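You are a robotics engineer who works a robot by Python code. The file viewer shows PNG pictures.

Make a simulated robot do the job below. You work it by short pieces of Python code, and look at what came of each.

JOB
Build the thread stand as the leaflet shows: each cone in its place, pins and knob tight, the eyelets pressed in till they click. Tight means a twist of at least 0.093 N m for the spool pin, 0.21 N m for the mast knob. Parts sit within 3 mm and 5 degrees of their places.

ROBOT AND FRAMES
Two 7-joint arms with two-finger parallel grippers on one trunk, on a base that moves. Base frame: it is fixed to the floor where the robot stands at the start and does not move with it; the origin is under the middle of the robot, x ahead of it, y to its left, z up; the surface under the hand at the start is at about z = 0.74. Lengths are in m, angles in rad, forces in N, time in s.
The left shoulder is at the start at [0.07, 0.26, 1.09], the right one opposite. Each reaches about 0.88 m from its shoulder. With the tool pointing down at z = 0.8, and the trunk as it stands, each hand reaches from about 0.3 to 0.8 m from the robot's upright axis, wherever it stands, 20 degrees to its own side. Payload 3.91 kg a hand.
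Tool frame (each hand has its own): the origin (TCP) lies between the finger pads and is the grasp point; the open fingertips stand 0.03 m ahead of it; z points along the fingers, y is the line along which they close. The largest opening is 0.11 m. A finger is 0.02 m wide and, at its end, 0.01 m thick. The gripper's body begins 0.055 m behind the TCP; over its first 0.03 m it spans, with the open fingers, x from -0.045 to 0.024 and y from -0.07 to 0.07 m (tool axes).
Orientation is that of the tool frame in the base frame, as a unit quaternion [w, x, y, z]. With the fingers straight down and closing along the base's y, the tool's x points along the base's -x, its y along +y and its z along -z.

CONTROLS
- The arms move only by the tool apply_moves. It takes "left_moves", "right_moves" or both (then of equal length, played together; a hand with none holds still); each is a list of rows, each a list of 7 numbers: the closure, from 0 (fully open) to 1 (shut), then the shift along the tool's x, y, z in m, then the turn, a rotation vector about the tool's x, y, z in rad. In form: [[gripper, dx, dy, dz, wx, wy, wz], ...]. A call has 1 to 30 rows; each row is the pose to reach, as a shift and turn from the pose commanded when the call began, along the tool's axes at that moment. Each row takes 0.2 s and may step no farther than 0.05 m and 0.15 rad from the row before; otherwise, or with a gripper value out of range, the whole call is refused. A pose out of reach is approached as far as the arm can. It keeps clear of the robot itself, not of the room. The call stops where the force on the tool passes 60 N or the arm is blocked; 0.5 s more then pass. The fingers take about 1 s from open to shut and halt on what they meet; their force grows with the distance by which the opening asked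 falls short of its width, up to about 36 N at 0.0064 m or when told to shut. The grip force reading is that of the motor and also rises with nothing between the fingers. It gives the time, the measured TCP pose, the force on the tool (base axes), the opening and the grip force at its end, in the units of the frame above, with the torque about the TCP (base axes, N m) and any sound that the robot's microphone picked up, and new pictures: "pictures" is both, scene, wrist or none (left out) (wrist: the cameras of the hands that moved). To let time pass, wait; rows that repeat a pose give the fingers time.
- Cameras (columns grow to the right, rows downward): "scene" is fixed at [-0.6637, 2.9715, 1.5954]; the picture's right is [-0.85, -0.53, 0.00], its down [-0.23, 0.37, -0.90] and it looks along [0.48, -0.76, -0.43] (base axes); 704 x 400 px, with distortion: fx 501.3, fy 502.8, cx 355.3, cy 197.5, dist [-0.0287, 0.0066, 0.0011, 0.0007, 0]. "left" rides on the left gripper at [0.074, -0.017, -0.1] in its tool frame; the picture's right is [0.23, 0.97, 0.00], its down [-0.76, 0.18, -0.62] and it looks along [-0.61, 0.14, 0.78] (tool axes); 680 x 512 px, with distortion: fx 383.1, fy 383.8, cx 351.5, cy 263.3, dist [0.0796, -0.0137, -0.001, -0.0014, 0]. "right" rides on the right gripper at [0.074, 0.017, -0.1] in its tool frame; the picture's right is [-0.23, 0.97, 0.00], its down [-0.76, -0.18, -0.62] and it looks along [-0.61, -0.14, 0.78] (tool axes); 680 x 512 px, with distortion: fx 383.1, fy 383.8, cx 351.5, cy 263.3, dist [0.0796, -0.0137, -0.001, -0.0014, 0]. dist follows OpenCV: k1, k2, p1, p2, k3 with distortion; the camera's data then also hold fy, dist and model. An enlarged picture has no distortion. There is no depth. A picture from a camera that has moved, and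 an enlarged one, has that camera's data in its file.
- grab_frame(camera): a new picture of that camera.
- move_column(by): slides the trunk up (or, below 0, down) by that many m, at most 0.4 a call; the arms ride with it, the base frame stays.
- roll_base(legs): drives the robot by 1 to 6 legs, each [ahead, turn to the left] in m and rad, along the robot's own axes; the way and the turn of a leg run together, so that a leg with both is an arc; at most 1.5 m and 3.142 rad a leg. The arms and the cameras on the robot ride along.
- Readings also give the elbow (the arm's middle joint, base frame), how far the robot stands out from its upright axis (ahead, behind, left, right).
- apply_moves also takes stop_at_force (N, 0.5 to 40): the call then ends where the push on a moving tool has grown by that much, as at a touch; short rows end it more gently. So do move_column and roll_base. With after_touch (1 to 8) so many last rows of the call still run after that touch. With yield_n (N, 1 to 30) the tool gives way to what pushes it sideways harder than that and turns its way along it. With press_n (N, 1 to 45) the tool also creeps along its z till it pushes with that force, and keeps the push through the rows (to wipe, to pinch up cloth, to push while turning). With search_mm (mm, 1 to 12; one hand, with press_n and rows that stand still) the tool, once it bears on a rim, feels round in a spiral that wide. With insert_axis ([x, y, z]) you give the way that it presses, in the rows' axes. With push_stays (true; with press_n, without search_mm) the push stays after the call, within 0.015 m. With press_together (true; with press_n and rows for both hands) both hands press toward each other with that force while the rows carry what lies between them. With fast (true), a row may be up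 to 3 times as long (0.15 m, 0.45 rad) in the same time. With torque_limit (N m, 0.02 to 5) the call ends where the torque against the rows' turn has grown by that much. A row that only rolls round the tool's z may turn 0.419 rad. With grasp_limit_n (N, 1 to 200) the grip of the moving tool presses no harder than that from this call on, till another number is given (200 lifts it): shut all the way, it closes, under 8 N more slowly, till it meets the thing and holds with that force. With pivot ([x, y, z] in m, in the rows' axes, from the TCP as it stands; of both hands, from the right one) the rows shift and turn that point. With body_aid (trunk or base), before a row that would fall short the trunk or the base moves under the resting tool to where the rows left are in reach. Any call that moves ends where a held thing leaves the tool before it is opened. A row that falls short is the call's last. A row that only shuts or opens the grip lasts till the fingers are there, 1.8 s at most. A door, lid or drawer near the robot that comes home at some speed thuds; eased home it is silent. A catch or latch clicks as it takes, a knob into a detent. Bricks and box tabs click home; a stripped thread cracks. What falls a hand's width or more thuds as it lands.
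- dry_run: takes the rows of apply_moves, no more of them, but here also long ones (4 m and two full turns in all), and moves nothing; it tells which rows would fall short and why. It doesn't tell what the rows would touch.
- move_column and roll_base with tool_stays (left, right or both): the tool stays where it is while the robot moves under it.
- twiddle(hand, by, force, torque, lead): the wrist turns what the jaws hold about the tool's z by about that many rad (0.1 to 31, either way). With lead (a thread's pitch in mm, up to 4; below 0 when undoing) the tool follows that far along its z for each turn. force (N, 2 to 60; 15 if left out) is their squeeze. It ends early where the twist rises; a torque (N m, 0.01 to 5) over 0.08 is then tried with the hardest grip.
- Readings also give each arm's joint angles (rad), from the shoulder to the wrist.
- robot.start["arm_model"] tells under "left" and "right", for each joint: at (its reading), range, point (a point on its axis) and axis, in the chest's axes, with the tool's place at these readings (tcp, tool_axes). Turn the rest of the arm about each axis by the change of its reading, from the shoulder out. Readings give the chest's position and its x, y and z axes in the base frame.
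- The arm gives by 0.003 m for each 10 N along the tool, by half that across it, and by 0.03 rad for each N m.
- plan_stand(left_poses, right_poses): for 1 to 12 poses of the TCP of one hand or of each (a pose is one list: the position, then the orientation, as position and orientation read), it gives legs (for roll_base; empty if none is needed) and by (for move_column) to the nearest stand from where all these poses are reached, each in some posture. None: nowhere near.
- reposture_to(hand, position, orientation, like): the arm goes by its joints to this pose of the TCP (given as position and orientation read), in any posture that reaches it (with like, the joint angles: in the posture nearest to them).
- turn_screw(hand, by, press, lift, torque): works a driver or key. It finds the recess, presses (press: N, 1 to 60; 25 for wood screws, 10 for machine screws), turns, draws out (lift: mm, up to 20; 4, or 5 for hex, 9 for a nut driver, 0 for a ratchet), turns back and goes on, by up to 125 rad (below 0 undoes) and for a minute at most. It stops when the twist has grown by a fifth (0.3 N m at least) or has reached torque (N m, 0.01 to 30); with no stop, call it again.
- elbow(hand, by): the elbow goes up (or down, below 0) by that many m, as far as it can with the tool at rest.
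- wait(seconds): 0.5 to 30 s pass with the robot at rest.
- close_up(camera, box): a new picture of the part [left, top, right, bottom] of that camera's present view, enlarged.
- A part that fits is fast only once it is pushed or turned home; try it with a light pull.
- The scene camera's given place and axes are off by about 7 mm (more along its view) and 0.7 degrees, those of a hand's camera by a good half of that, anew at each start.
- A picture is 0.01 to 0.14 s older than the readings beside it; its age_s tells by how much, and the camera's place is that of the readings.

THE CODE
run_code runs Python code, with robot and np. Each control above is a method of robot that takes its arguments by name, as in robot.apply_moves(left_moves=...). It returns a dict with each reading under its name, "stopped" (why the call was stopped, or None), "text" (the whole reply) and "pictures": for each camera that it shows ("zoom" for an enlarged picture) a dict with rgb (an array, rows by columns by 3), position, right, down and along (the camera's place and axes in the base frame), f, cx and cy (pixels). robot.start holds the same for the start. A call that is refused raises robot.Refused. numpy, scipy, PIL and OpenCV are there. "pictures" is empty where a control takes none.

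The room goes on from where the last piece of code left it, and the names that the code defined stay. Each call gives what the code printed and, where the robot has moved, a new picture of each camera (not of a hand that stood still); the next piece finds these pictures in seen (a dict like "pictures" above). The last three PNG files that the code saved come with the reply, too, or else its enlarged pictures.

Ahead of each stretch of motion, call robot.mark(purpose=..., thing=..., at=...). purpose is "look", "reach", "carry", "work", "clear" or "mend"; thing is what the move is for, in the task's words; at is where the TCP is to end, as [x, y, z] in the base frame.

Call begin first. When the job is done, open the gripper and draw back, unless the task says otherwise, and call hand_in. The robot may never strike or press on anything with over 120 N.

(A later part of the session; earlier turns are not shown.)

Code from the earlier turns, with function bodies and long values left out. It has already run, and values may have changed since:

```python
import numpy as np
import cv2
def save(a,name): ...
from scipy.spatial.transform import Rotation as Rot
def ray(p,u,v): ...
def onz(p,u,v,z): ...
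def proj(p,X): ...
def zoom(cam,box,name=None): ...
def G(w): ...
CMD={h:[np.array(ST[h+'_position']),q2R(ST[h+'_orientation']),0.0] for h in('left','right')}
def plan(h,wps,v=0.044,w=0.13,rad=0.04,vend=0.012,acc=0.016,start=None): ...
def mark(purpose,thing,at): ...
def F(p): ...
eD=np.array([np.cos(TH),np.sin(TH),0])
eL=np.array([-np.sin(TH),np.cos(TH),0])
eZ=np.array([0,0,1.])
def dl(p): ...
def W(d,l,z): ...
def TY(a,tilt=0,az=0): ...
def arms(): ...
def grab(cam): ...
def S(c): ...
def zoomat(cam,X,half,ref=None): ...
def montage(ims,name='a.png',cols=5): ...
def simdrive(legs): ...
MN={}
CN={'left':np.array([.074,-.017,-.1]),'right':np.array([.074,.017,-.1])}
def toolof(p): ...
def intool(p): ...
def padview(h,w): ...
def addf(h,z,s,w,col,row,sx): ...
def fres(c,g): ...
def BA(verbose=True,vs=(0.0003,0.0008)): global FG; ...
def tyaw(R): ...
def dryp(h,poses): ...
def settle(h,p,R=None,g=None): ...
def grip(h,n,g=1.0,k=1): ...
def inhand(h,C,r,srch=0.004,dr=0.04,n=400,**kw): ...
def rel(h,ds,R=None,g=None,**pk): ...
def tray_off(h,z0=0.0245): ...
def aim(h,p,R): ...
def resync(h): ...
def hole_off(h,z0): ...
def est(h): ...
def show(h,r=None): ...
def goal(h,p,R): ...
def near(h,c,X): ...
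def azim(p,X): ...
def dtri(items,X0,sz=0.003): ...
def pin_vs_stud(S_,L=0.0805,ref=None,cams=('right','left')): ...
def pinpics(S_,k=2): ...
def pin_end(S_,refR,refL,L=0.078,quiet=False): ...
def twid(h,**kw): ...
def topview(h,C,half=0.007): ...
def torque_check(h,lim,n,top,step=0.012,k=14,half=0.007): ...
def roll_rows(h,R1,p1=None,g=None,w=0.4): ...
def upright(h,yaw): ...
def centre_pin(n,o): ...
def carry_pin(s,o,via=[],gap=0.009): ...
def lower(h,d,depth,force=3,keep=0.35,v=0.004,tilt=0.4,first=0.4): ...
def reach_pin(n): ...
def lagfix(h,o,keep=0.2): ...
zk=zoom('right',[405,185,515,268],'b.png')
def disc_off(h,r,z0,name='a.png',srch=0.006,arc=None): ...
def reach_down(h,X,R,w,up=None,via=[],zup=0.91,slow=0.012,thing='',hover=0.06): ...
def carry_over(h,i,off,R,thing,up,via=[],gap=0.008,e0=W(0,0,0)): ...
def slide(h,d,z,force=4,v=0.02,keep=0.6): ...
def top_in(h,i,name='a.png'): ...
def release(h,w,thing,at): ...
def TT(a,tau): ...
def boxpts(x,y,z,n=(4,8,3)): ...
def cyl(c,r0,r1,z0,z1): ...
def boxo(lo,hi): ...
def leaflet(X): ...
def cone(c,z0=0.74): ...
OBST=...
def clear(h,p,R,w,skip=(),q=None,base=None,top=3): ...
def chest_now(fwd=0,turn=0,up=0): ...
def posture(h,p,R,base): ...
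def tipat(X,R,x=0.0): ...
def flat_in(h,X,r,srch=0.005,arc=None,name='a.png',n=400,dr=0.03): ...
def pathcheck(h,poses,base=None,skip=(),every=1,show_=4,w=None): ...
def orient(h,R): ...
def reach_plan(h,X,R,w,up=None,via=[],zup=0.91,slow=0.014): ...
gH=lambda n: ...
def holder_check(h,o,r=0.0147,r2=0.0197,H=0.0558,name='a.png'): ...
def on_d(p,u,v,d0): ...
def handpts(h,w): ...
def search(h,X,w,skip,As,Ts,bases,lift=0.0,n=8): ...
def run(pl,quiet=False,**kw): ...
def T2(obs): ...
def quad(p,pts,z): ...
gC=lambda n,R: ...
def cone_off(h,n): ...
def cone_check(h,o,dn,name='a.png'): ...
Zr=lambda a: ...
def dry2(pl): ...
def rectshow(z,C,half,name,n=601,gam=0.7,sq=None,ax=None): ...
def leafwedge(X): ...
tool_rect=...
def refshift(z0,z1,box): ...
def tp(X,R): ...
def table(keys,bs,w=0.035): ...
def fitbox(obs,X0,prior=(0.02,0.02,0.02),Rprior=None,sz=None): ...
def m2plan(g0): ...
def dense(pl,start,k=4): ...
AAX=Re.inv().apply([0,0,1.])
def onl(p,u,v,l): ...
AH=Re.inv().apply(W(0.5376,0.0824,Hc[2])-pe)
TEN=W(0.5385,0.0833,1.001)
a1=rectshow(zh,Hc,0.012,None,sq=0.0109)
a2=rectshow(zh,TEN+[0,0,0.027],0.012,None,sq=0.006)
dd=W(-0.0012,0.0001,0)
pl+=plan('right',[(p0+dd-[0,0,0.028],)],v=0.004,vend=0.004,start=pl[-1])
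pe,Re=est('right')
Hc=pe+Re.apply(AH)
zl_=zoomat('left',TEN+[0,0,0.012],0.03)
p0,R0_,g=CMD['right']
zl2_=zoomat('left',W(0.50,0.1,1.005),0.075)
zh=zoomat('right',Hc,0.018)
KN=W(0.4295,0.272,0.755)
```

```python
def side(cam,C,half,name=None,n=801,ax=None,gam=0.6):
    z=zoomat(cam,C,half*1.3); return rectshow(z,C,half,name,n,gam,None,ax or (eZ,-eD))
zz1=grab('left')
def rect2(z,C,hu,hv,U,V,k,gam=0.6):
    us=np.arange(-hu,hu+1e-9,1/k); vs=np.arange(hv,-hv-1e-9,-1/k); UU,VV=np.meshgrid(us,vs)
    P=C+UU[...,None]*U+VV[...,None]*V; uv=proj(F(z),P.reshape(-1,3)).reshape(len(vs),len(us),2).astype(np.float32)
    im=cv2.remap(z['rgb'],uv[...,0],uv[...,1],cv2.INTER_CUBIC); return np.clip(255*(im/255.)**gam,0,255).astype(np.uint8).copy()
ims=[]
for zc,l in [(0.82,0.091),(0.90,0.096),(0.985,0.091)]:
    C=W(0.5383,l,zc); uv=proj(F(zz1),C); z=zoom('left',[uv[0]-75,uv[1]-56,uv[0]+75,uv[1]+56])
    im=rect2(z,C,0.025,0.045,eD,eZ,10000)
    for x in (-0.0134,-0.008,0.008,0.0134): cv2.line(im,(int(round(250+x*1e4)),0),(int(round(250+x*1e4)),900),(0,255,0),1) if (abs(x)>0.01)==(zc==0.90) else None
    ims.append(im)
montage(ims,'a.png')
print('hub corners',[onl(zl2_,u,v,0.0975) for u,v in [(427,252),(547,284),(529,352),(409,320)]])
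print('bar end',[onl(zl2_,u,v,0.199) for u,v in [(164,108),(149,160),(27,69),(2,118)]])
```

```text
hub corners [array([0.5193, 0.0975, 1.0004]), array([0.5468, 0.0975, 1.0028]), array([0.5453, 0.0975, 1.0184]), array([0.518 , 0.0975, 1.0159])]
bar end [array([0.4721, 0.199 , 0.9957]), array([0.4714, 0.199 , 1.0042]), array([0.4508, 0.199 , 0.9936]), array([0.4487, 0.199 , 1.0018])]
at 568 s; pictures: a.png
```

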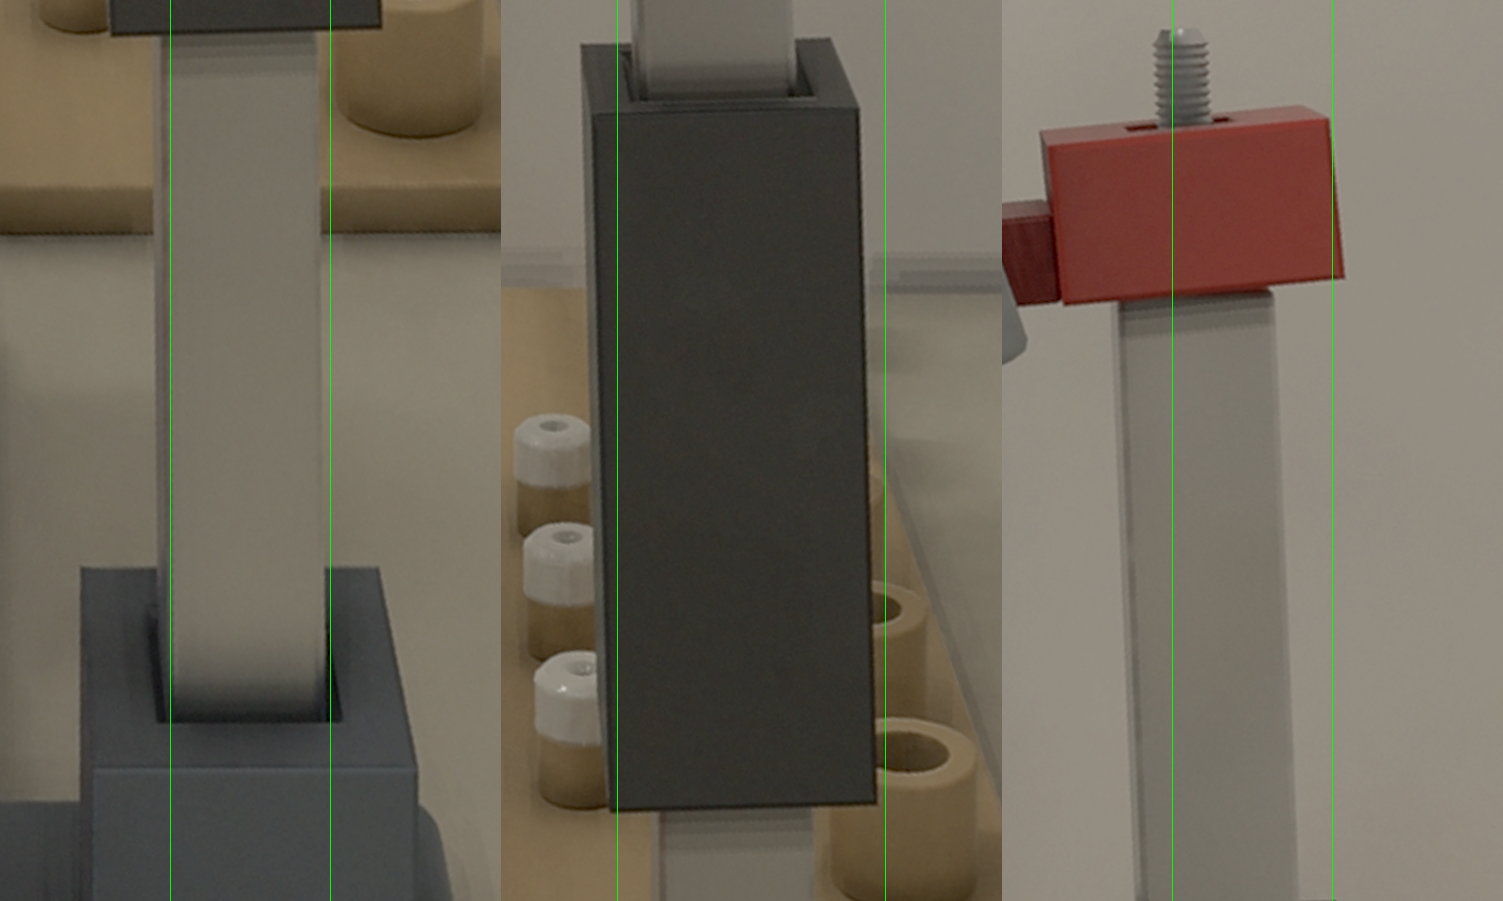

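```python
OBST['bar']=boxo((0.444,-0.036,0.992),(0.474,0.201,1.008)); OBST['stem']=boxo((0.47,0.071,0.994),(0.52,0.095,1.012)); OBST['hub']=boxo((0.517,0.068,1.0),(0.547,0.098,1.019))
OBST['mast2']=boxo((0.524,0.073,0.93),(0.545,0.092,1.001)); OBST['stud']=boxo((0.527,0.079,1.0),(0.536,0.088,1.028))
STUD=W(0.5315,0.0835,1.027)
for a,t,dist in [(60,35,0.2),(75,35,0.2),(90,35,0.19),(45,35,0.2),(75,30,0.2)]:
    R=TT(a,t); p=STUD-dist*(np.cos(np.radians(a))*eD+np.sin(np.radians(a))*eL)+[0,0,0.04]; B=chest_now(); q,m=posture('right',p,R,B)
    cam=p+R.apply(CN['right']); v=MN['right'].T@R.inv().apply(STUD+[0,0,0.01]-cam)
    print(a,t,dl(p),round(m,2),clear('right',p,R,0.035,(),q,B,2),'px',np.round([351+383*v[0]/v[2],263+383*v[1]/v[2]]))
RK=TT(-70,0); PK=tp(KN,RK); ax=RK.apply([1.,0,0])
pL=plan('left',[(W(0.46,0.36,0.95),orient('left',TT(-78,15)),G(0.07)),(PK+0.035*ax+[0,0,0.06],orient('left',RK),G(0.055))],rad=0.05)
pathcheck('left',pL); dryp('left',pL)
```

```text
60 35 [ 0.4315 -0.0897  1.067 ] 0.24 [(-55, 'rwall', 'elbow'), (49, 'bar', 'finger')] px [391. 289.]
75 35 [ 0.4797 -0.1097  1.067 ] 0.55 [(-40, 'rwall', 'elbow'), (58, 'bar', 'finger')] px [391. 289.]
90 35 [ 0.5315 -0.1065  1.067 ] 0.57 [(6, 'rwall', 'elbow'), (67, 'bar', 'finger')] px [390. 287.]
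45 35 [ 0.3901 -0.0579  1.067 ] -0.03 [(-29, 'rwall', 'elbow'), (49, 'bar', 'finger')] px [391. 289.]
75 30 [ 0.4797 -0.1097  1.067 ] 0.54 [(-29, 'rwall', 'elbow'), (58, 'bar', 'finger')] px [395. 310.]
left min joint margin 0.24 [(46, 'bar', 'wrist', [0.42, 0.3, 0.83]), (59, 'yel1', 'body', [0.42, 0.3, 0.83]), (63, 'table', 'finger', [0.42, 0.3, 0.83]), (88, 'pin1', 'body', [0.42, 0.3, 0.83])]
left every row is in reach
at 568 s; pictures: scene
```

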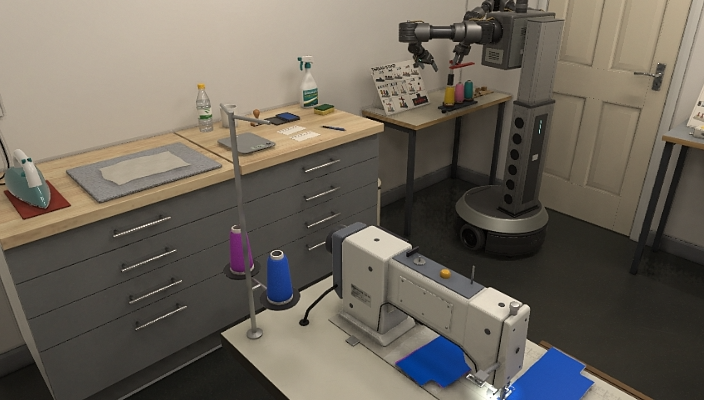

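```python
OBST['Lsweep']=cyl((0.5315,0.0835),0.108,0.108,1.095,1.35); OBST['Lfing']=cyl((0.5315,0.0835),0.045,0.045,1.015,1.1)
out=[]; B=chest_now()
for a in (95,105,115,125,135,150):
  for t in (15,25,35):
    for dist in (0.12,0.15,0.18):
      for dz in (-0.02,0.01,0.04):
        R=TT(a,t); p=STUD-dist*(np.cos(np.radians(a))*eD+np.sin(np.radians(a))*eL)+[0,0,dz]
        cam=p+R.apply(CN['right']); v=MN['right'].T@R.inv().apply(STUD+[0,0,0.02]-cam); px=np.round([351+383*v[0]/v[2],263+383*v[1]/v[2]])
        if px[1]>318: continue
        c=clear('right',p,R,0.04)
        if c[0][0]<35: continue
        q,m=posture('right',p,R,B)
        if q is None or m<0.2: continue
        c=clear('right',p,R,0.04,(),q,B,2); out.append((c[0][0],a,t,dist,dz,round(m,2),c,px))
for o in sorted(out,key=lambda o:-o[0])[:10]: print(o)
```

```text
(66, 105, 35, 0.18, 0.04, np.float64(0.49), [(66, 'Lsweep', 'finger'), (84, 'rwall', 'elbow')], array([391., 297.]))
(66, 115, 35, 0.18, 0.04, np.float64(0.29), [(66, 'Lsweep', 'finger'), (109, 'bar', 'finger')], array([391., 297.]))
(37, 95, 35, 0.15, 0.04, np.float64(0.57), [(37, 'Lsweep', 'body'), (39, 'rwall', 'elbow')], array([387., 289.]))
(37, 105, 35, 0.15, 0.04, np.float64(0.54), [(37, 'Lsweep', 'body'), (73, 'bar', 'finger')], array([387., 289.]))
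(37, 115, 35, 0.15, 0.04, np.float64(0.4), [(37, 'Lsweep', 'body'), (81, 'Lfing', 'finger')], array([387., 289.]))
(30, 95, 35, 0.18, 0.04, np.float64(0.56), [(30, 'rwall', 'elbow'), (66, 'Lsweep', 'finger')], array([391., 297.]))
at 568 s; pictures: none, as the robot has not moved
```

```python
LS=(OBST.pop('Lsweep'),OBST.pop('Lfing'))
RO=TT(108,35); PO=STUD-0.18*(np.cos(np.radians(108))*eD+np.sin(np.radians(108))*eL)+[0,0,0.04]
p0,R0_,g=CMD['right']
pR=plan('right',[(p0+W(-0.004,0,0.06),),(W(0.53,0.0,1.09),orient('right',TT(145,5))),(PO,orient('right',RO))],rad=0.03)
print(len(pR),len(pL)); pathcheck('right',pR[1:]); print([clear('right',p,R,0.11*(1-g),top=1)[0] for p,R,g in dense(pR,CMD['right'],2)][:14])
ok=dry2({'left':pL,'right':pR})
```

```text
16 10
right min joint margin 0.40 [(28, 'stud', 'finger', [0.49, 0.08, 1.08]), (31, 'hub', 'finger', [0.49, 0.08, 1.08]), (32, 'stem', 'finger', [0.49, 0.08, 1.08]), (42, 'bar', 'finger', [0.49, 0.08, 1.08])]
[(6, 'hub', 'finger'), (6, 'hub', 'finger'), (16, 'hub', 'finger'), (28, 'stud', 'finger'), (28, 'stud', 'finger'), (30, 'stud', 'finger'), (30, 'stud', 'finger'), (30, 'stud', 'finger'), (30, 'stud', 'finger'), (31, 'stud', 'finger'), (34, 'stud', 'finger'), (37, 'stud', 'finger'), (42, 'stud', 'finger'), (47, 'hub', 'finger')]
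every row is in reach
at 568 s; pictures: scene
```

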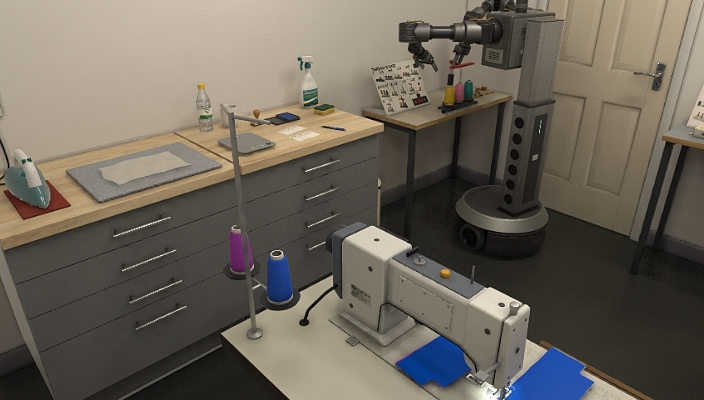

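```python
mark('reach','mast knob',PK+0.035*ax+[0,0,0.06])
r=run({'left':pL,'right':pR}); arms()
zk2=zoomat('left',W(0.4295,0.272,0.752),0.03); save(zk2['rgb'],'a.png')
zs_r=zoomat('right',STUD,0.025); save(zs_r['rgb'],'b.png')
```

```text
left t=571.1 dl [0.4147 0.3039 0.8322] tyaw -70.02 zax [0.0053 0.0001] cmd-est [2.9 1.  0.8] F [0.9, -0.3, -0.6] M [0.0, 0.03, 0.0] w 0.0548 gf 0.1
right t=571.1 dl [ 0.5878 -0.0871  1.0649] tyaw 108.39 zax [-0.179   0.5472] cmd-est [-0.6 -0.6  2.1] F [-0.1, -0.1, -0.2] M [0.01, -0.01, -0.02] w 0.0401 gf 0.0
left q [1.436, 0.456, -2.061, 2.129, -1.155, -0.389, 2.133] elbow dl [0.493  0.5017 1.1902] tcp dl [0.4139 0.3047 0.8321]
right q [1.794, 0.37, -1.976, 1.087, -1.161, 0.922, 0.36] elbow dl [ 0.3779 -0.2597  1.3228] tcp dl [ 0.5878 -0.0874  1.0632]
chest [0.0567, 0.1661, 1.254] base [0.0579, 0.1636, -0.407] out [0.72, 0.284, 0.477, 0.453]
at 571 s; pictures: scene, right, left, a.png, b.png
```

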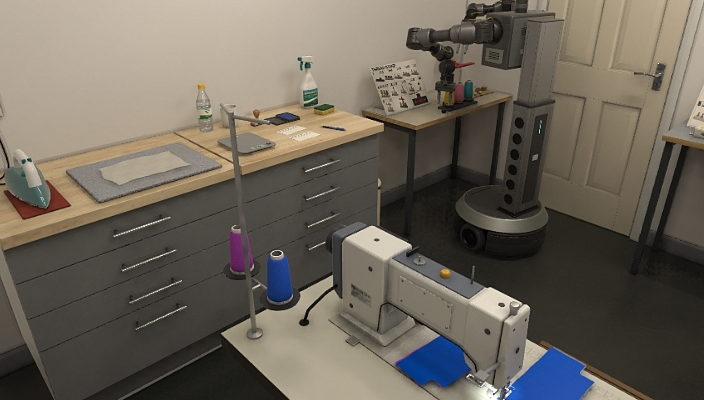

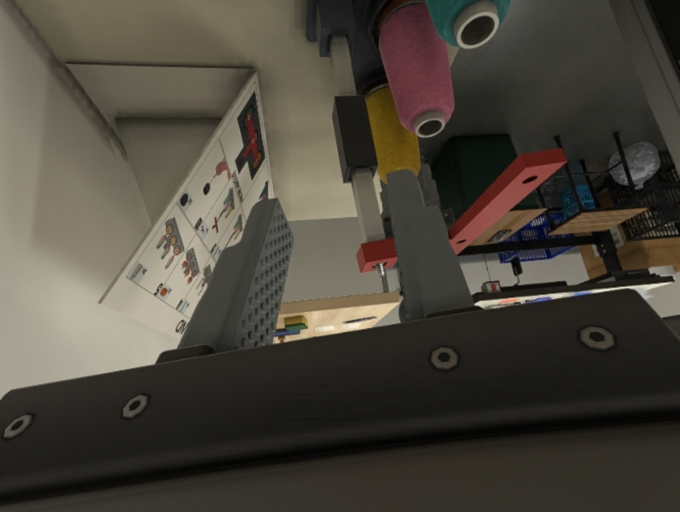

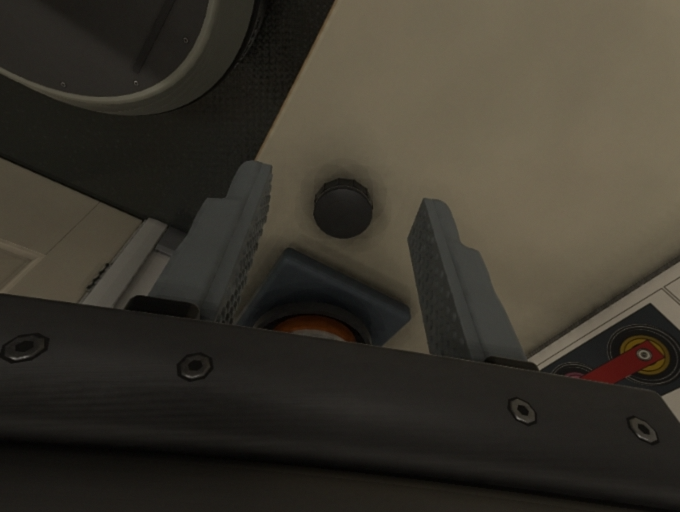

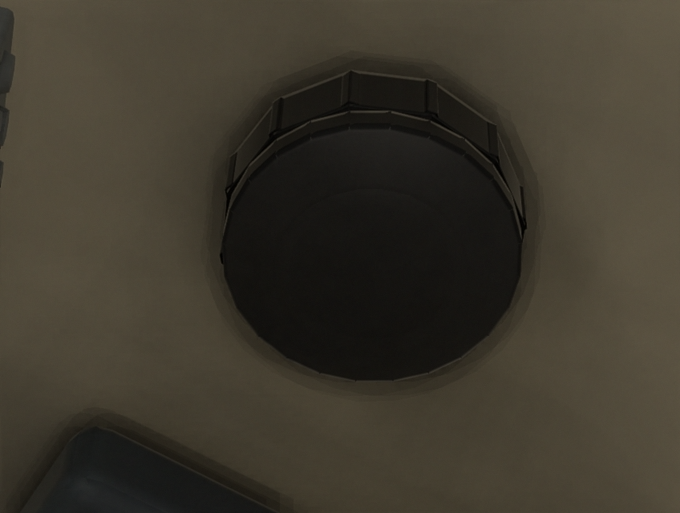

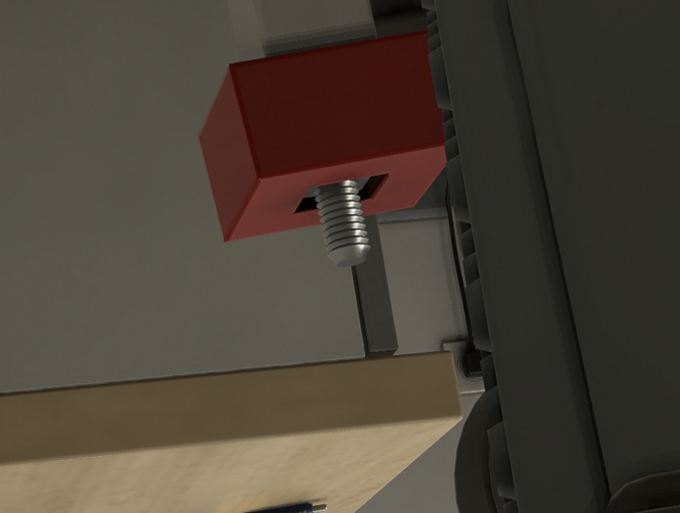

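```python
def circ(P):
    P=np.array(P)[:,:2]; A=np.c_[2*P,np.ones(len(P))]; s=np.linalg.lstsq(A,(P**2).sum(1),rcond=None)[0]; c=s[:2]; return np.round(c,4),round(float(np.sqrt(s[2]+c@c)),4)
bot2=[(351,71),(430,80),(278,100),(497,123),(233,153)]
top2=[(349,112),(390,111),(433,121),(268,141),(228,206),(222,250),(233,298),(288,359),(358,381),(396,379),(462,359),(510,298),(521,250),(497,170)]
bot1=[(999-680,626-513),(1076-680,634-513),(921-680,657-513),(864-680,712-513),(847-680,774-513),(1134-680,675-513)]
top1=[(1016-680,667-513),(1089-680,675-513),(936-680,695-513),(869-680,810-513),(882-680,870-513),(940-680,918-513),(1018-680,925-513),(1090-680,899-513),(1146-680,845-513),(1167-680,775-513),(1150-680,725-513)]
for z in (0.74,0.743): print('bot',z,circ([dl(onz(F(zk2),u,v,z)) for u,v in bot2]),circ([dl(onz(F(zk),u,v,z)) for u,v in bot1]))
for z in (0.752,0.755,0.758,0.761): print('top',z,circ([dl(onz(F(zk2),u,v,z)) for u,v in top2]),circ([dl(onz(F(zk),u,v,z)) for u,v in top1]))
print([np.round(np.degrees(np.arctan2(*(dl(onz(F(zk2),u,v,0.74))[:2]-circ([dl(onz(F(zk2),u,v,0.74)) for u,v in bot2])[0])[::-1])),1) for u,v in bot2])
print(dl(zk['position']),dl(zk2['position']))
rectshow(zk2,W(0.4295,0.272,0.755),0.025,'a.png',gam=0.45);
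```

```text
bot 0.74 (array([0.4334, 0.2724]), 0.017) (array([0.4302, 0.2812]), 0.0168)
bot 0.743 (array([0.4326, 0.2739]), 0.0167) (array([0.4301, 0.2791]), 0.0166)
top 0.752 (array([0.4322, 0.274 ]), 0.0163) (array([0.4302, 0.2788]), 0.0163)
top 0.755 (array([0.4312, 0.2756]), 0.016) (array([0.4301, 0.2766]), 0.016)
top 0.758 (array([0.4303, 0.2771]), 0.0157) (array([0.43  , 0.2744]), 0.0158)
top 0.761 (array([0.4294, 0.2787]), 0.0154) (array([0.4299, 0.2722]), 0.0156)
[np.float64(130.9), np.float64(102.3), np.float64(160.0), np.float64(72.3), np.float64(-172.2)]
[0.4294 0.118  0.9665] [0.3732 0.3673 0.932 ]
at 571 s; pictures: a.png
```

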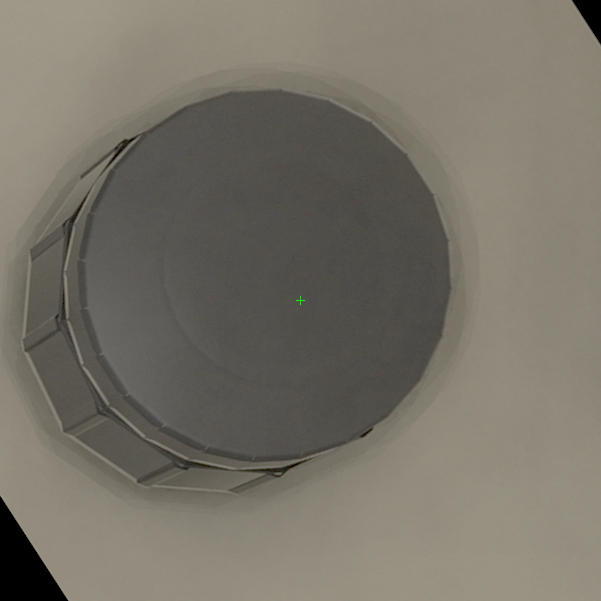

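```python
KN=W(0.4307,0.276,0.756); RK=TT(-63,0); PK=W(0.4307,0.276,0.775); ax=RK.apply([1.,0,0])
pe=est('left')[0]; p0=CMD['left'][0]; lag=p0-pe; tg=PK+lag*0.6
pl=plan('left',[(tg+0.014*ax+[0,0,0.018],orient('left',RK),G(0.048)),(tg,)],v=0.012,rad=0.012,vend=0.005)
c=pathcheck('left',pl,skip=('table',)); assert c>15
mark('reach','mast knob',PK)
r=run({'left':pl},stop_at_force=5)
e=est('left')[0]-PK; print('err',dl(e)*1000,'tool',RK.inv().apply(e)*1000)
zk3=zoomat('left',KN,0.024); rectshow(zk3,KN,0.025,'a.png',gam=0.45,sq=0.032); save(zk3['rgb'],'b.png')
```

```text
left min joint margin 0.37 [(19, 'bar', 'wrist', [0.43, 0.28, 0.78]), (22, 'yel1', 'body', [0.43, 0.28, 0.78]), (46, 'pin1', 'body', [0.43, 0.28, 0.78]), (113, 'pink2', 'body', [0.43, 0.28, 0.78])]
left t=574.1 dl [0.4296 0.2783 0.7778] tyaw -62.94 zax [-0.0077 -0.0006] cmd-est [ 2.8 -1.7 -2.3] F [0.7, 0.1, -0.1] M [0.01, 0.0, 0.0] w 0.0478 gf 0.0
err [-1.0972  2.3463  2.8026] tool [ 2.5886  0.0876 -2.8026]
at 574 s; pictures: scene, left, a.png, b.png
```

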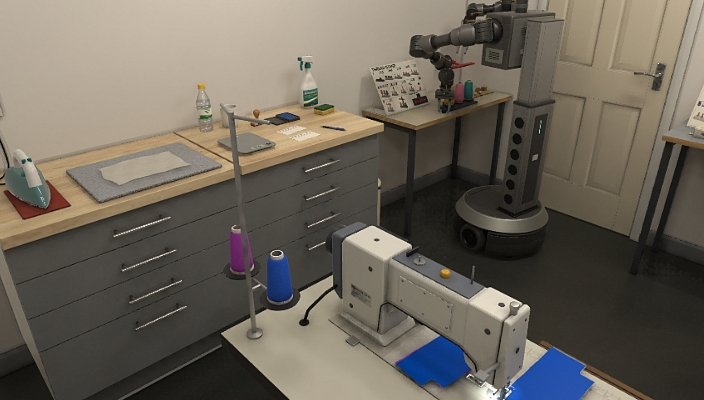

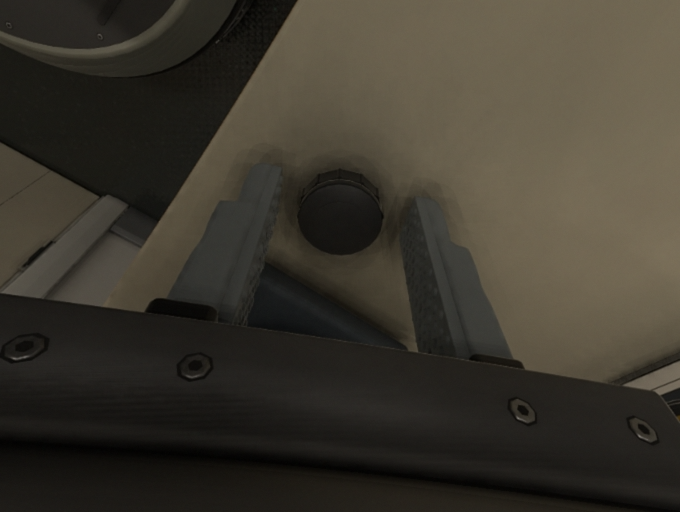

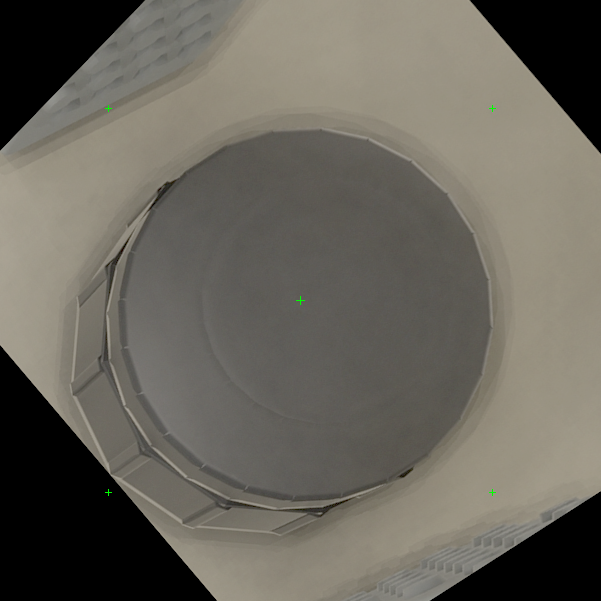

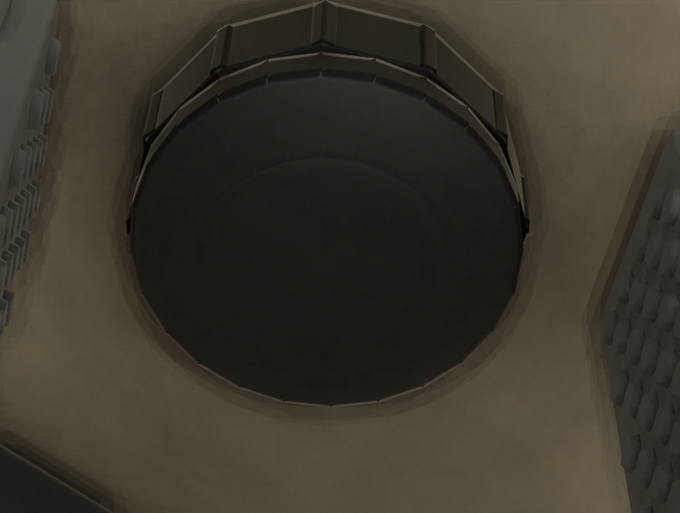

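```python
KN=W(0.4293,0.276,0.756); pe=est('left')[0]; p0,R0_,g=CMD['left']; dd=W(0.4295,0.276,0.775)-pe
r=run({'left':plan('left',[(p0+dd,None,G(0.042))],v=0.003,vend=0.003)},stop_at_force=5)
e=est('left')[0]-W(0.4293,0.276,0.775); print('tool err',RK.inv().apply(e)*1000)
grip('left',200)
pe,Re=est('left'); zt=0.756
im=tool_rect('left',[0,0,pe[2]-zt],0.022,'a.png',sq=0.032,gam=0.45); print(pe[2]-zt)
```

```text
left t=575.0 dl [0.4317 0.2741 0.7737] tyaw -62.95 zax [-0.0071 -0.0011] cmd-est [ 0.6  0.2 -1. ] F [-0.5, 0.3, -0.4] M [0.03, 0.0, 0.01] w 0.0417 gf 0.0
tool err [-2.7629  1.2833  1.3344]
left t=576.0 dl [0.4312 0.2746 0.7734] tyaw -62.94 zax [-0.0076 -0.0011] cmd-est [ 1.2 -0.4 -0.7] F [0.3, 0.2, 0.7] M [0.02, 0.0, -0.03] w 0.0306 gf 36.0
0.017416194818463016
at 576 s; pictures: scene, left, a.png
```

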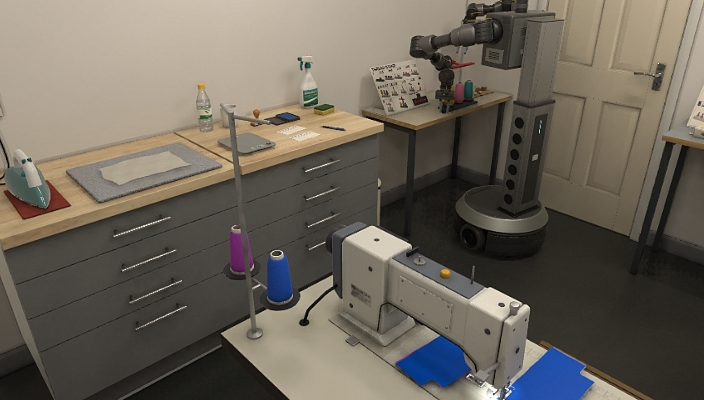

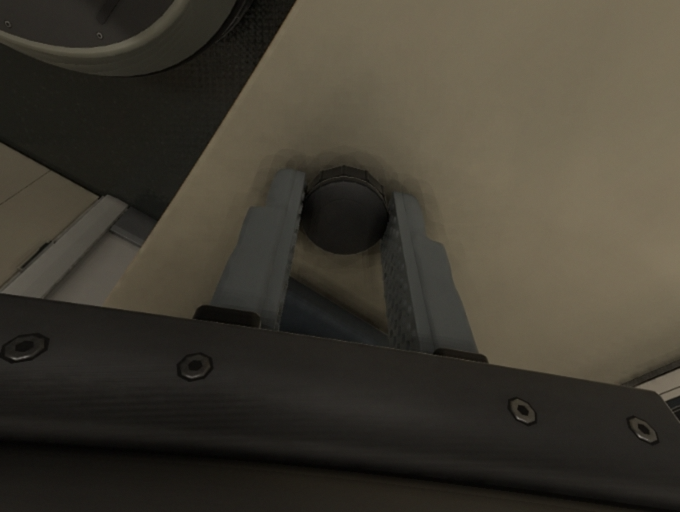

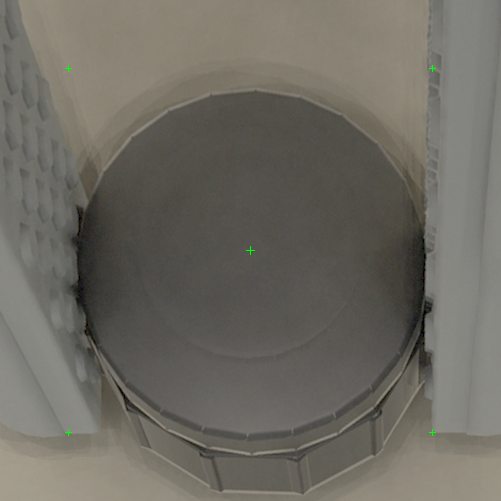

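```python
KB=np.array([0.0019,0,0.0334])
zs_r=zoomat('right',STUD,0.025)
print('stud by right',T2([(zs_r,349,261),(zl2_,459,380)]))
RS_=TY(-140,2.2,0); print(dl(RS_.apply([0,0,1.])))
hov=STUD+0.012*(-RS_.apply([0,0,1.]))-RS_.apply(KB); print(dl(hov))
p0,R0_,g=CMD['left']
pl=plan('left',[(p0+0.008*ax+[0,0,0.012],),(p0+0.04*ax+[0,0,0.04],),(W(0.44,0.325,0.98),orient('left',TT(-90,0))),(W(0.48,0.26,1.09),orient('left',TT(-115,0))),(hov+W(0,0.04,0.01),orient('left',RS_)),(hov,)],rad=0.05)
print(len(pl)); c=pathcheck('left',pl,skip=('table',),w=0.031); ok=dryp('left',pl)
if ok and c>=12:
    mark('carry','mast knob',hov); r=run({'left':pl}); arms()
    pe,Re=est('left'); print('off',dl(STUD-(pe+Re.apply(KB)))*1000,dl(Re.apply([0,0,1.])))
    zr_=zoomat('right',STUD+[0,0,0.008],0.025); save(zr_['rgb'],'a.png'); zl_=zoomat('left',STUD,0.025); save(zl_['rgb'],'b.png')
```

```text
stud by right (array([0.5311, 0.0835, 1.0272]), [0.001, 0.001])
[ 0.0384  0.     -0.9993]
[0.5283 0.0823 1.0723]
16
left min joint margin 0.20 [(17, 'stud', 'finger', [0.53, 0.08, 1.07]), (23, 'hub', 'finger', [0.53, 0.08, 1.07]), (25, 'bar', 'wrist', [0.43, 0.29, 0.79]), (29, 'stem', 'finger', [0.53, 0.08, 1.07])]
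left every row is in reach
left t=579.5 dl [0.5264 0.0812 1.0751] tyaw -139.89 zax [ 0.0409 -0.0001] cmd-est [ 1.9  1.1 -2.8] F [0.3, -0.4, -0.8] M [-0.04, -0.02, 0.04] w 0.0306 gf 35.8
left q [2.021, -0.073, -1.984, 1.532, -1.15, 0.426, 0.901] elbow dl [0.4565 0.3108 1.407 ] tcp dl [0.5269 0.0819 1.074 ]
right q [1.792, 0.377, -1.965, 1.096, -1.162, 0.909, 0.37] elbow dl [ 0.3783 -0.2643  1.3232] tcp dl [ 0.5871 -0.0875  1.0639]
chest [0.0563, 0.1659, 1.2539] base [0.0579, 0.1636, -0.407] out [0.718, 0.284, 0.323, 0.455]
off [  2.3048   1.0665 -14.8292] [ 0.0409 -0.0001 -0.9992]
at 580 s; pictures: scene, left, a.png, b.png
```

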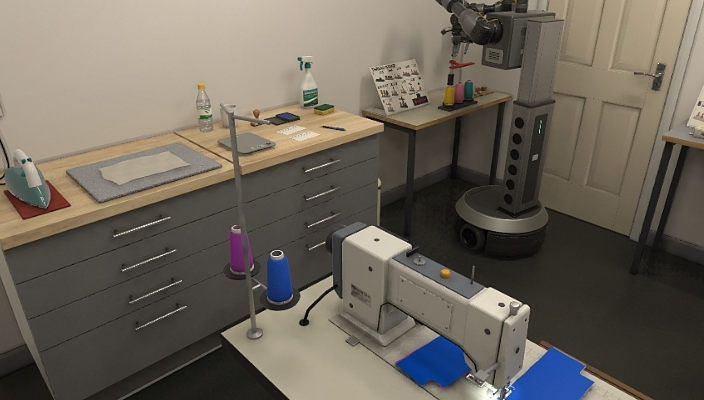

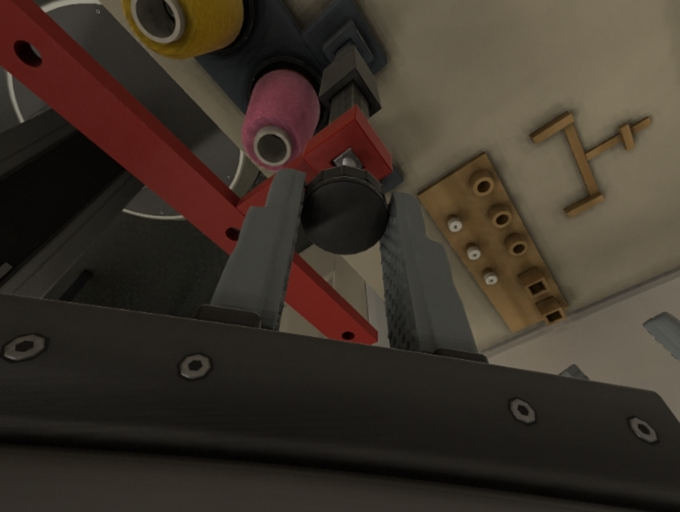

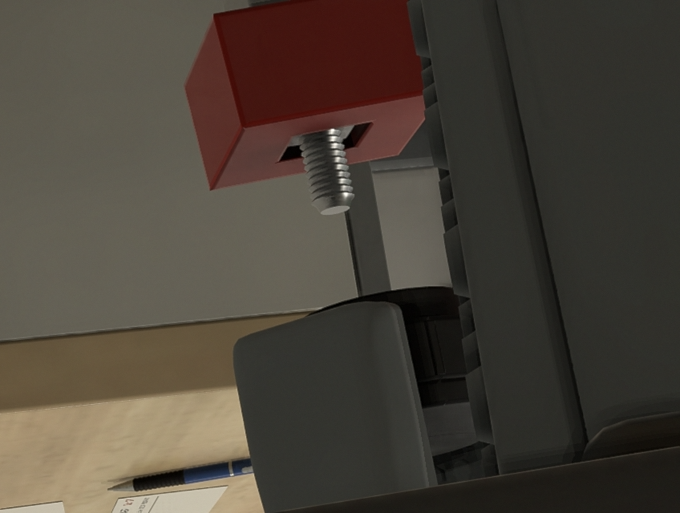

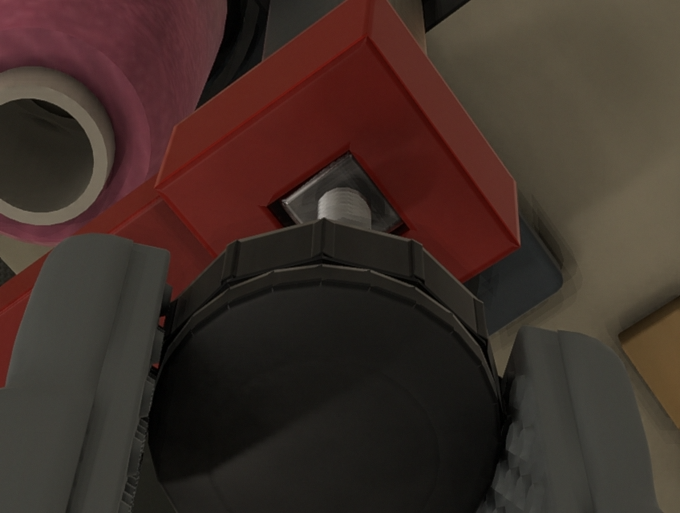

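```python
def overlay(z,curves,name=None,gam=0.6):
    im=np.clip(255*(z['rgb']/255.)**gam,0,255).astype(np.uint8).copy()
    for P,col in curves:
        uv=np.atleast_2d(proj(F(z),np.array(P)))
        for u,v in uv: cv2.circle(im,(int(round(u*8)),int(round(v*8))),8,col,-1,cv2.LINE_AA,3)
    if name: save(im,name)
    return im
def ring(c,R,r,n=36): t=np.linspace(0,2*np.pi,n,endpoint=False); return c+R.apply(np.c_[r*np.cos(t),r*np.sin(t),0*t])
pl_,Rl_=toolof(zl_); Rl_=Rot.from_matrix(Rl_)
sax=-RS_.apply([0,0,1.])
cur=[(ring(pe+Re.apply(KB),Re,0.0145),(0,255,0)),(ring(pe+Re.apply(KB-[0,0,0.007]),Re,0.0163),(0,255,255)),(ring(pe+Re.apply(KB-[0,0,0.016]),Re,0.016),(255,255,0)),(ring(STUD,RS_,0.002,12),(255,0,255)),(ring(STUD-0.0108*sax,RS_,0.003,16),(0,128,255))]
overlay(zr_,cur,'a.png'); overlay(zl_,cur,'b.png');
```

```text
at 580 s; pictures: a.png, b.png
```

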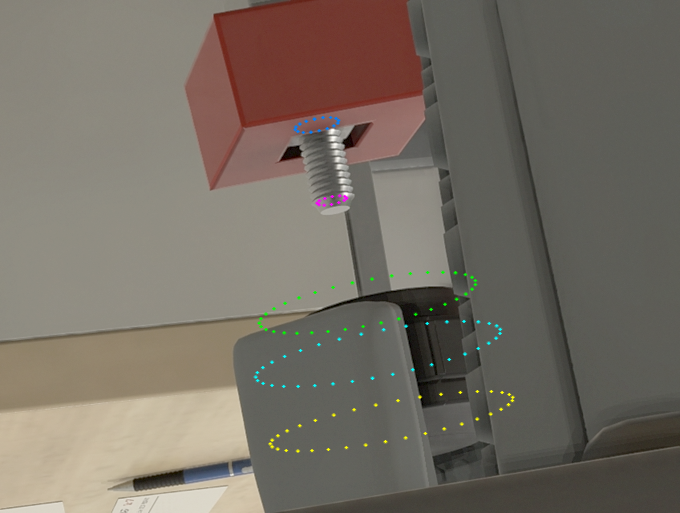

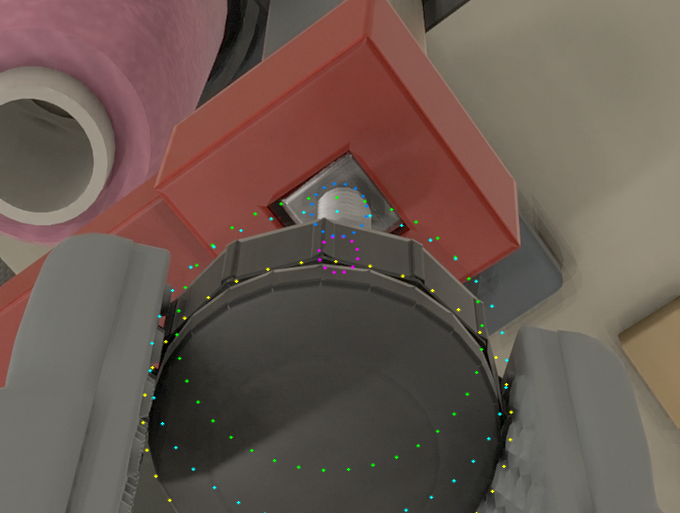

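```python
STUD=W(0.5313,0.0832,1.0275); KB=np.array([0.0017,0,0.033])
off=STUD+0.003*sax-(pe+Re.apply(KB)); print(dl(off)*1000)
r=lower('left',off,-off[2],force=4,keep=0.6,v=0.005,tilt=0)
pe,Re=est('left'); print('off',dl(STUD-(pe+Re.apply(KB)))*1000,dl(Re.apply([0,0,1.])))
zr_=zoomat('right',STUD+[0,0,0.004],0.025); zl_=zoomat('left',STUD,0.025)
cur=[(ring(pe+Re.apply(KB),Re,0.0145),(0,255,0)),(ring(pe+Re.apply(KB-[0,0,0.016]),Re,0.016),(255,255,0)),(ring(STUD,RS_,0.002,12),(255,0,255)),(ring(STUD-0.0108*sax,RS_,0.003,16),(0,128,255))]
overlay(zr_,cur,'a.png'); overlay(zl_,cur,'b.png');
```

```text
[  2.1587   0.8954 -11.7249]
left t=580.6 dl [0.5257 0.0818 1.0611] tyaw -139.73 zax [ 0.0403 -0.0001] cmd-est [ 4.   0.9 -0.5] F [-0.9, 0.4, 0.2] M [-0.01, -0.01, 0.02] w 0.0306 gf 35.8
went [ -0.7   0.6 -14. ]
off [ 2.9863  0.3066 -0.7045] [ 0.0403 -0.0001 -0.9992]
at 581 s; pictures: scene, left, a.png, b.png
```

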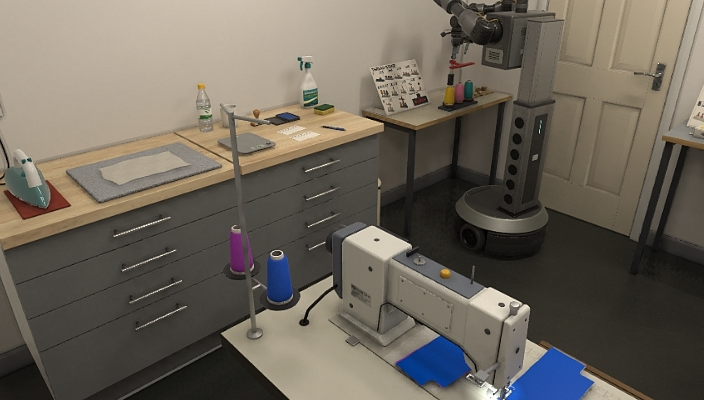

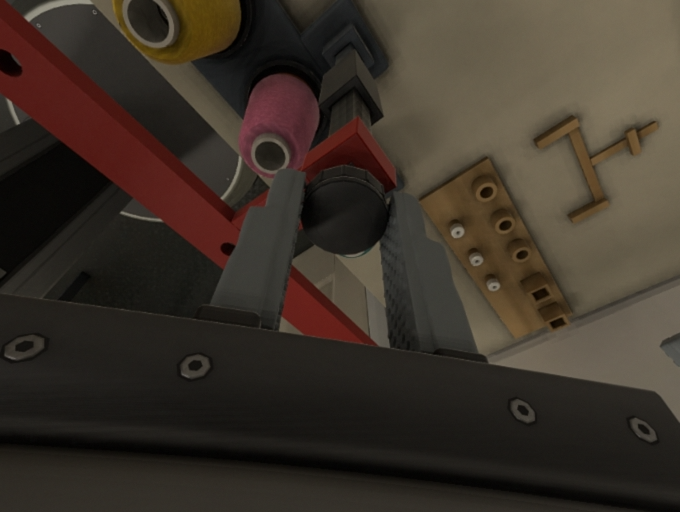

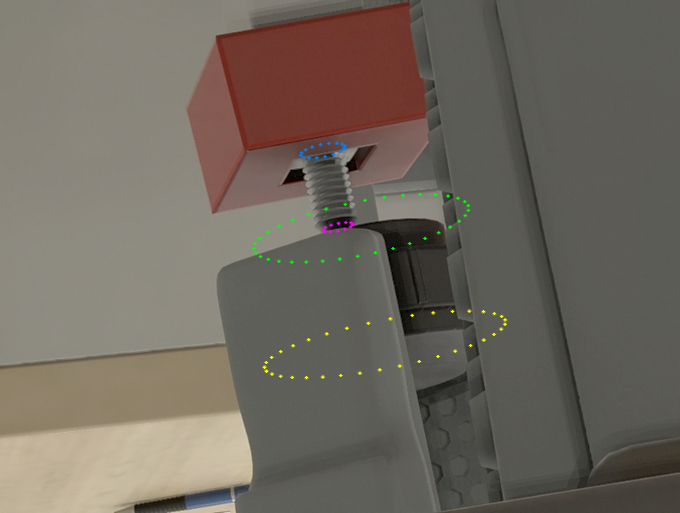

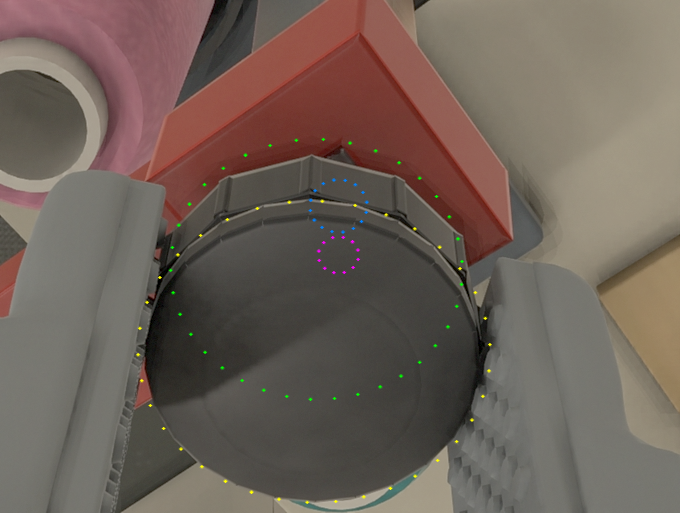

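```python
p0,R0_,g=CMD['left']
r=run({'left':plan('left',[(p0+W(0.0022,0.0002,0.0008),)],v=0.002,vend=0.002)},stop_at_force=4)
pe,Re=est('left'); print('off',dl(STUD-(pe+Re.apply(KB)))*1000,dl(Re.apply([0,0,1.])))
zr_=zoomat('right',STUD+[0,0,0.004],0.025); zl_=zoomat('left',STUD,0.025)
cur=[(ring(pe+Re.apply(KB),Re,0.0145),(0,255,0)),(ring(pe+Re.apply(KB-[0,0,0.016]),Re,0.016),(255,255,0)),(ring(STUD,RS_,0.002,12),(255,0,255)),(ring(STUD-0.0108*sax,RS_,0.003,16),(0,128,255))]
overlay(zr_,cur,'a.png'); overlay(zl_,cur,'b.png');
```

```text
left t=581.4 dl [0.5274 0.0829 1.0615] tyaw -139.77 zax [ 0.0403 -0.0008] cmd-est [ 4.5  0.  -0.1] F [0.1, 0.3, 0.3] M [0.01, -0.02, -0.02] w 0.0306 gf 36.1
off [ 1.2565 -0.8072 -1.0457] [ 0.0403 -0.0008 -0.9992]
at 581 s; pictures: scene, a.png, b.png
```

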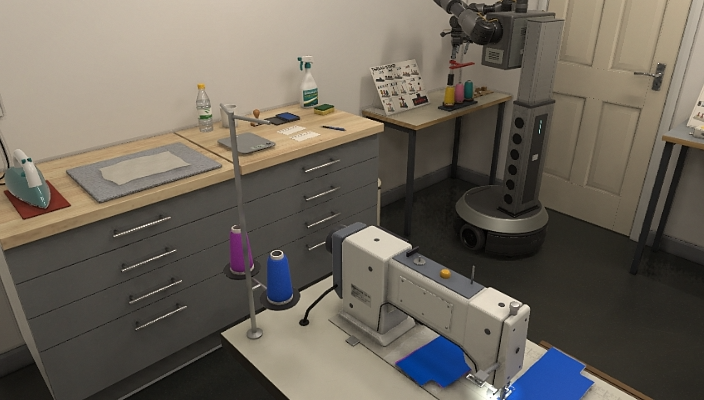

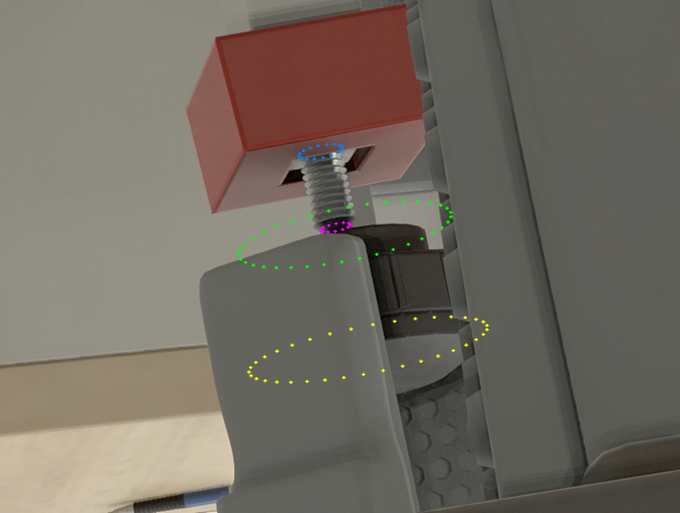

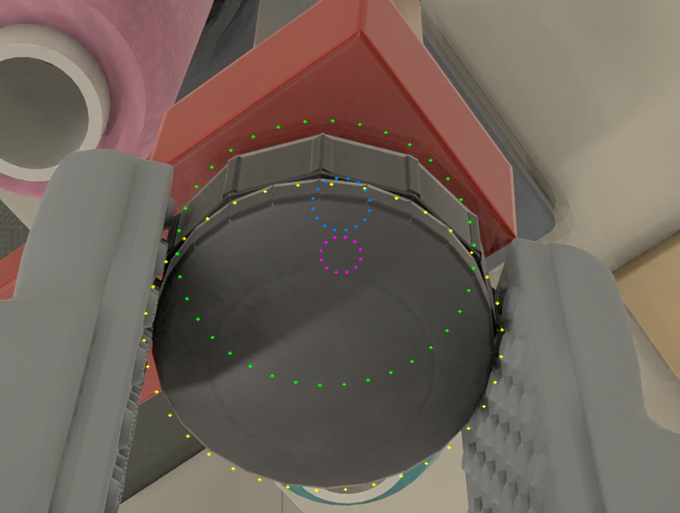

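```python
p0,R0_,g=CMD['left']; dd=W(0.0008,-0.0006,0); za=Re.apply([0,0,1.])
r=run({'left':plan('left',[(p0+dd+0.0005*za,),(p0+dd+0.009*za,)],v=0.002,rad=0.0003,vend=0.002)},stop_at_force=4)
pe,Re=est('left'); print('off',dl(STUD-(pe+Re.apply(KB)))*1000,dl(Re.apply([0,0,1.])))
zr_=zoomat('right',STUD+[0,0,0.004],0.025); zl_=zoomat('left',STUD,0.025)
cur=[(ring(pe+Re.apply(KB),Re,0.011),(0,255,0)),(ring(STUD,RS_,0.002,12),(255,0,255)),(ring(STUD-0.0108*sax,RS_,0.003,16),(0,128,255))]
overlay(zr_,cur,'a.png'); overlay(zl_,cur,'b.png');
```

```text
left t=582.7 dl [0.5299 0.0829 1.0536] tyaw -139.76 zax [ 0.0402 -0.0012] cmd-est [ 3.2 -0.5 -1.2] F [-0.4, -0.3, 2.4] M [0.06, -0.03, 0.02] w 0.0306 gf 36.0
off [-1.1781 -0.727   6.7882] [ 0.0402 -0.0012 -0.9992]
at 583 s; pictures: scene, left, a.png, b.png
```

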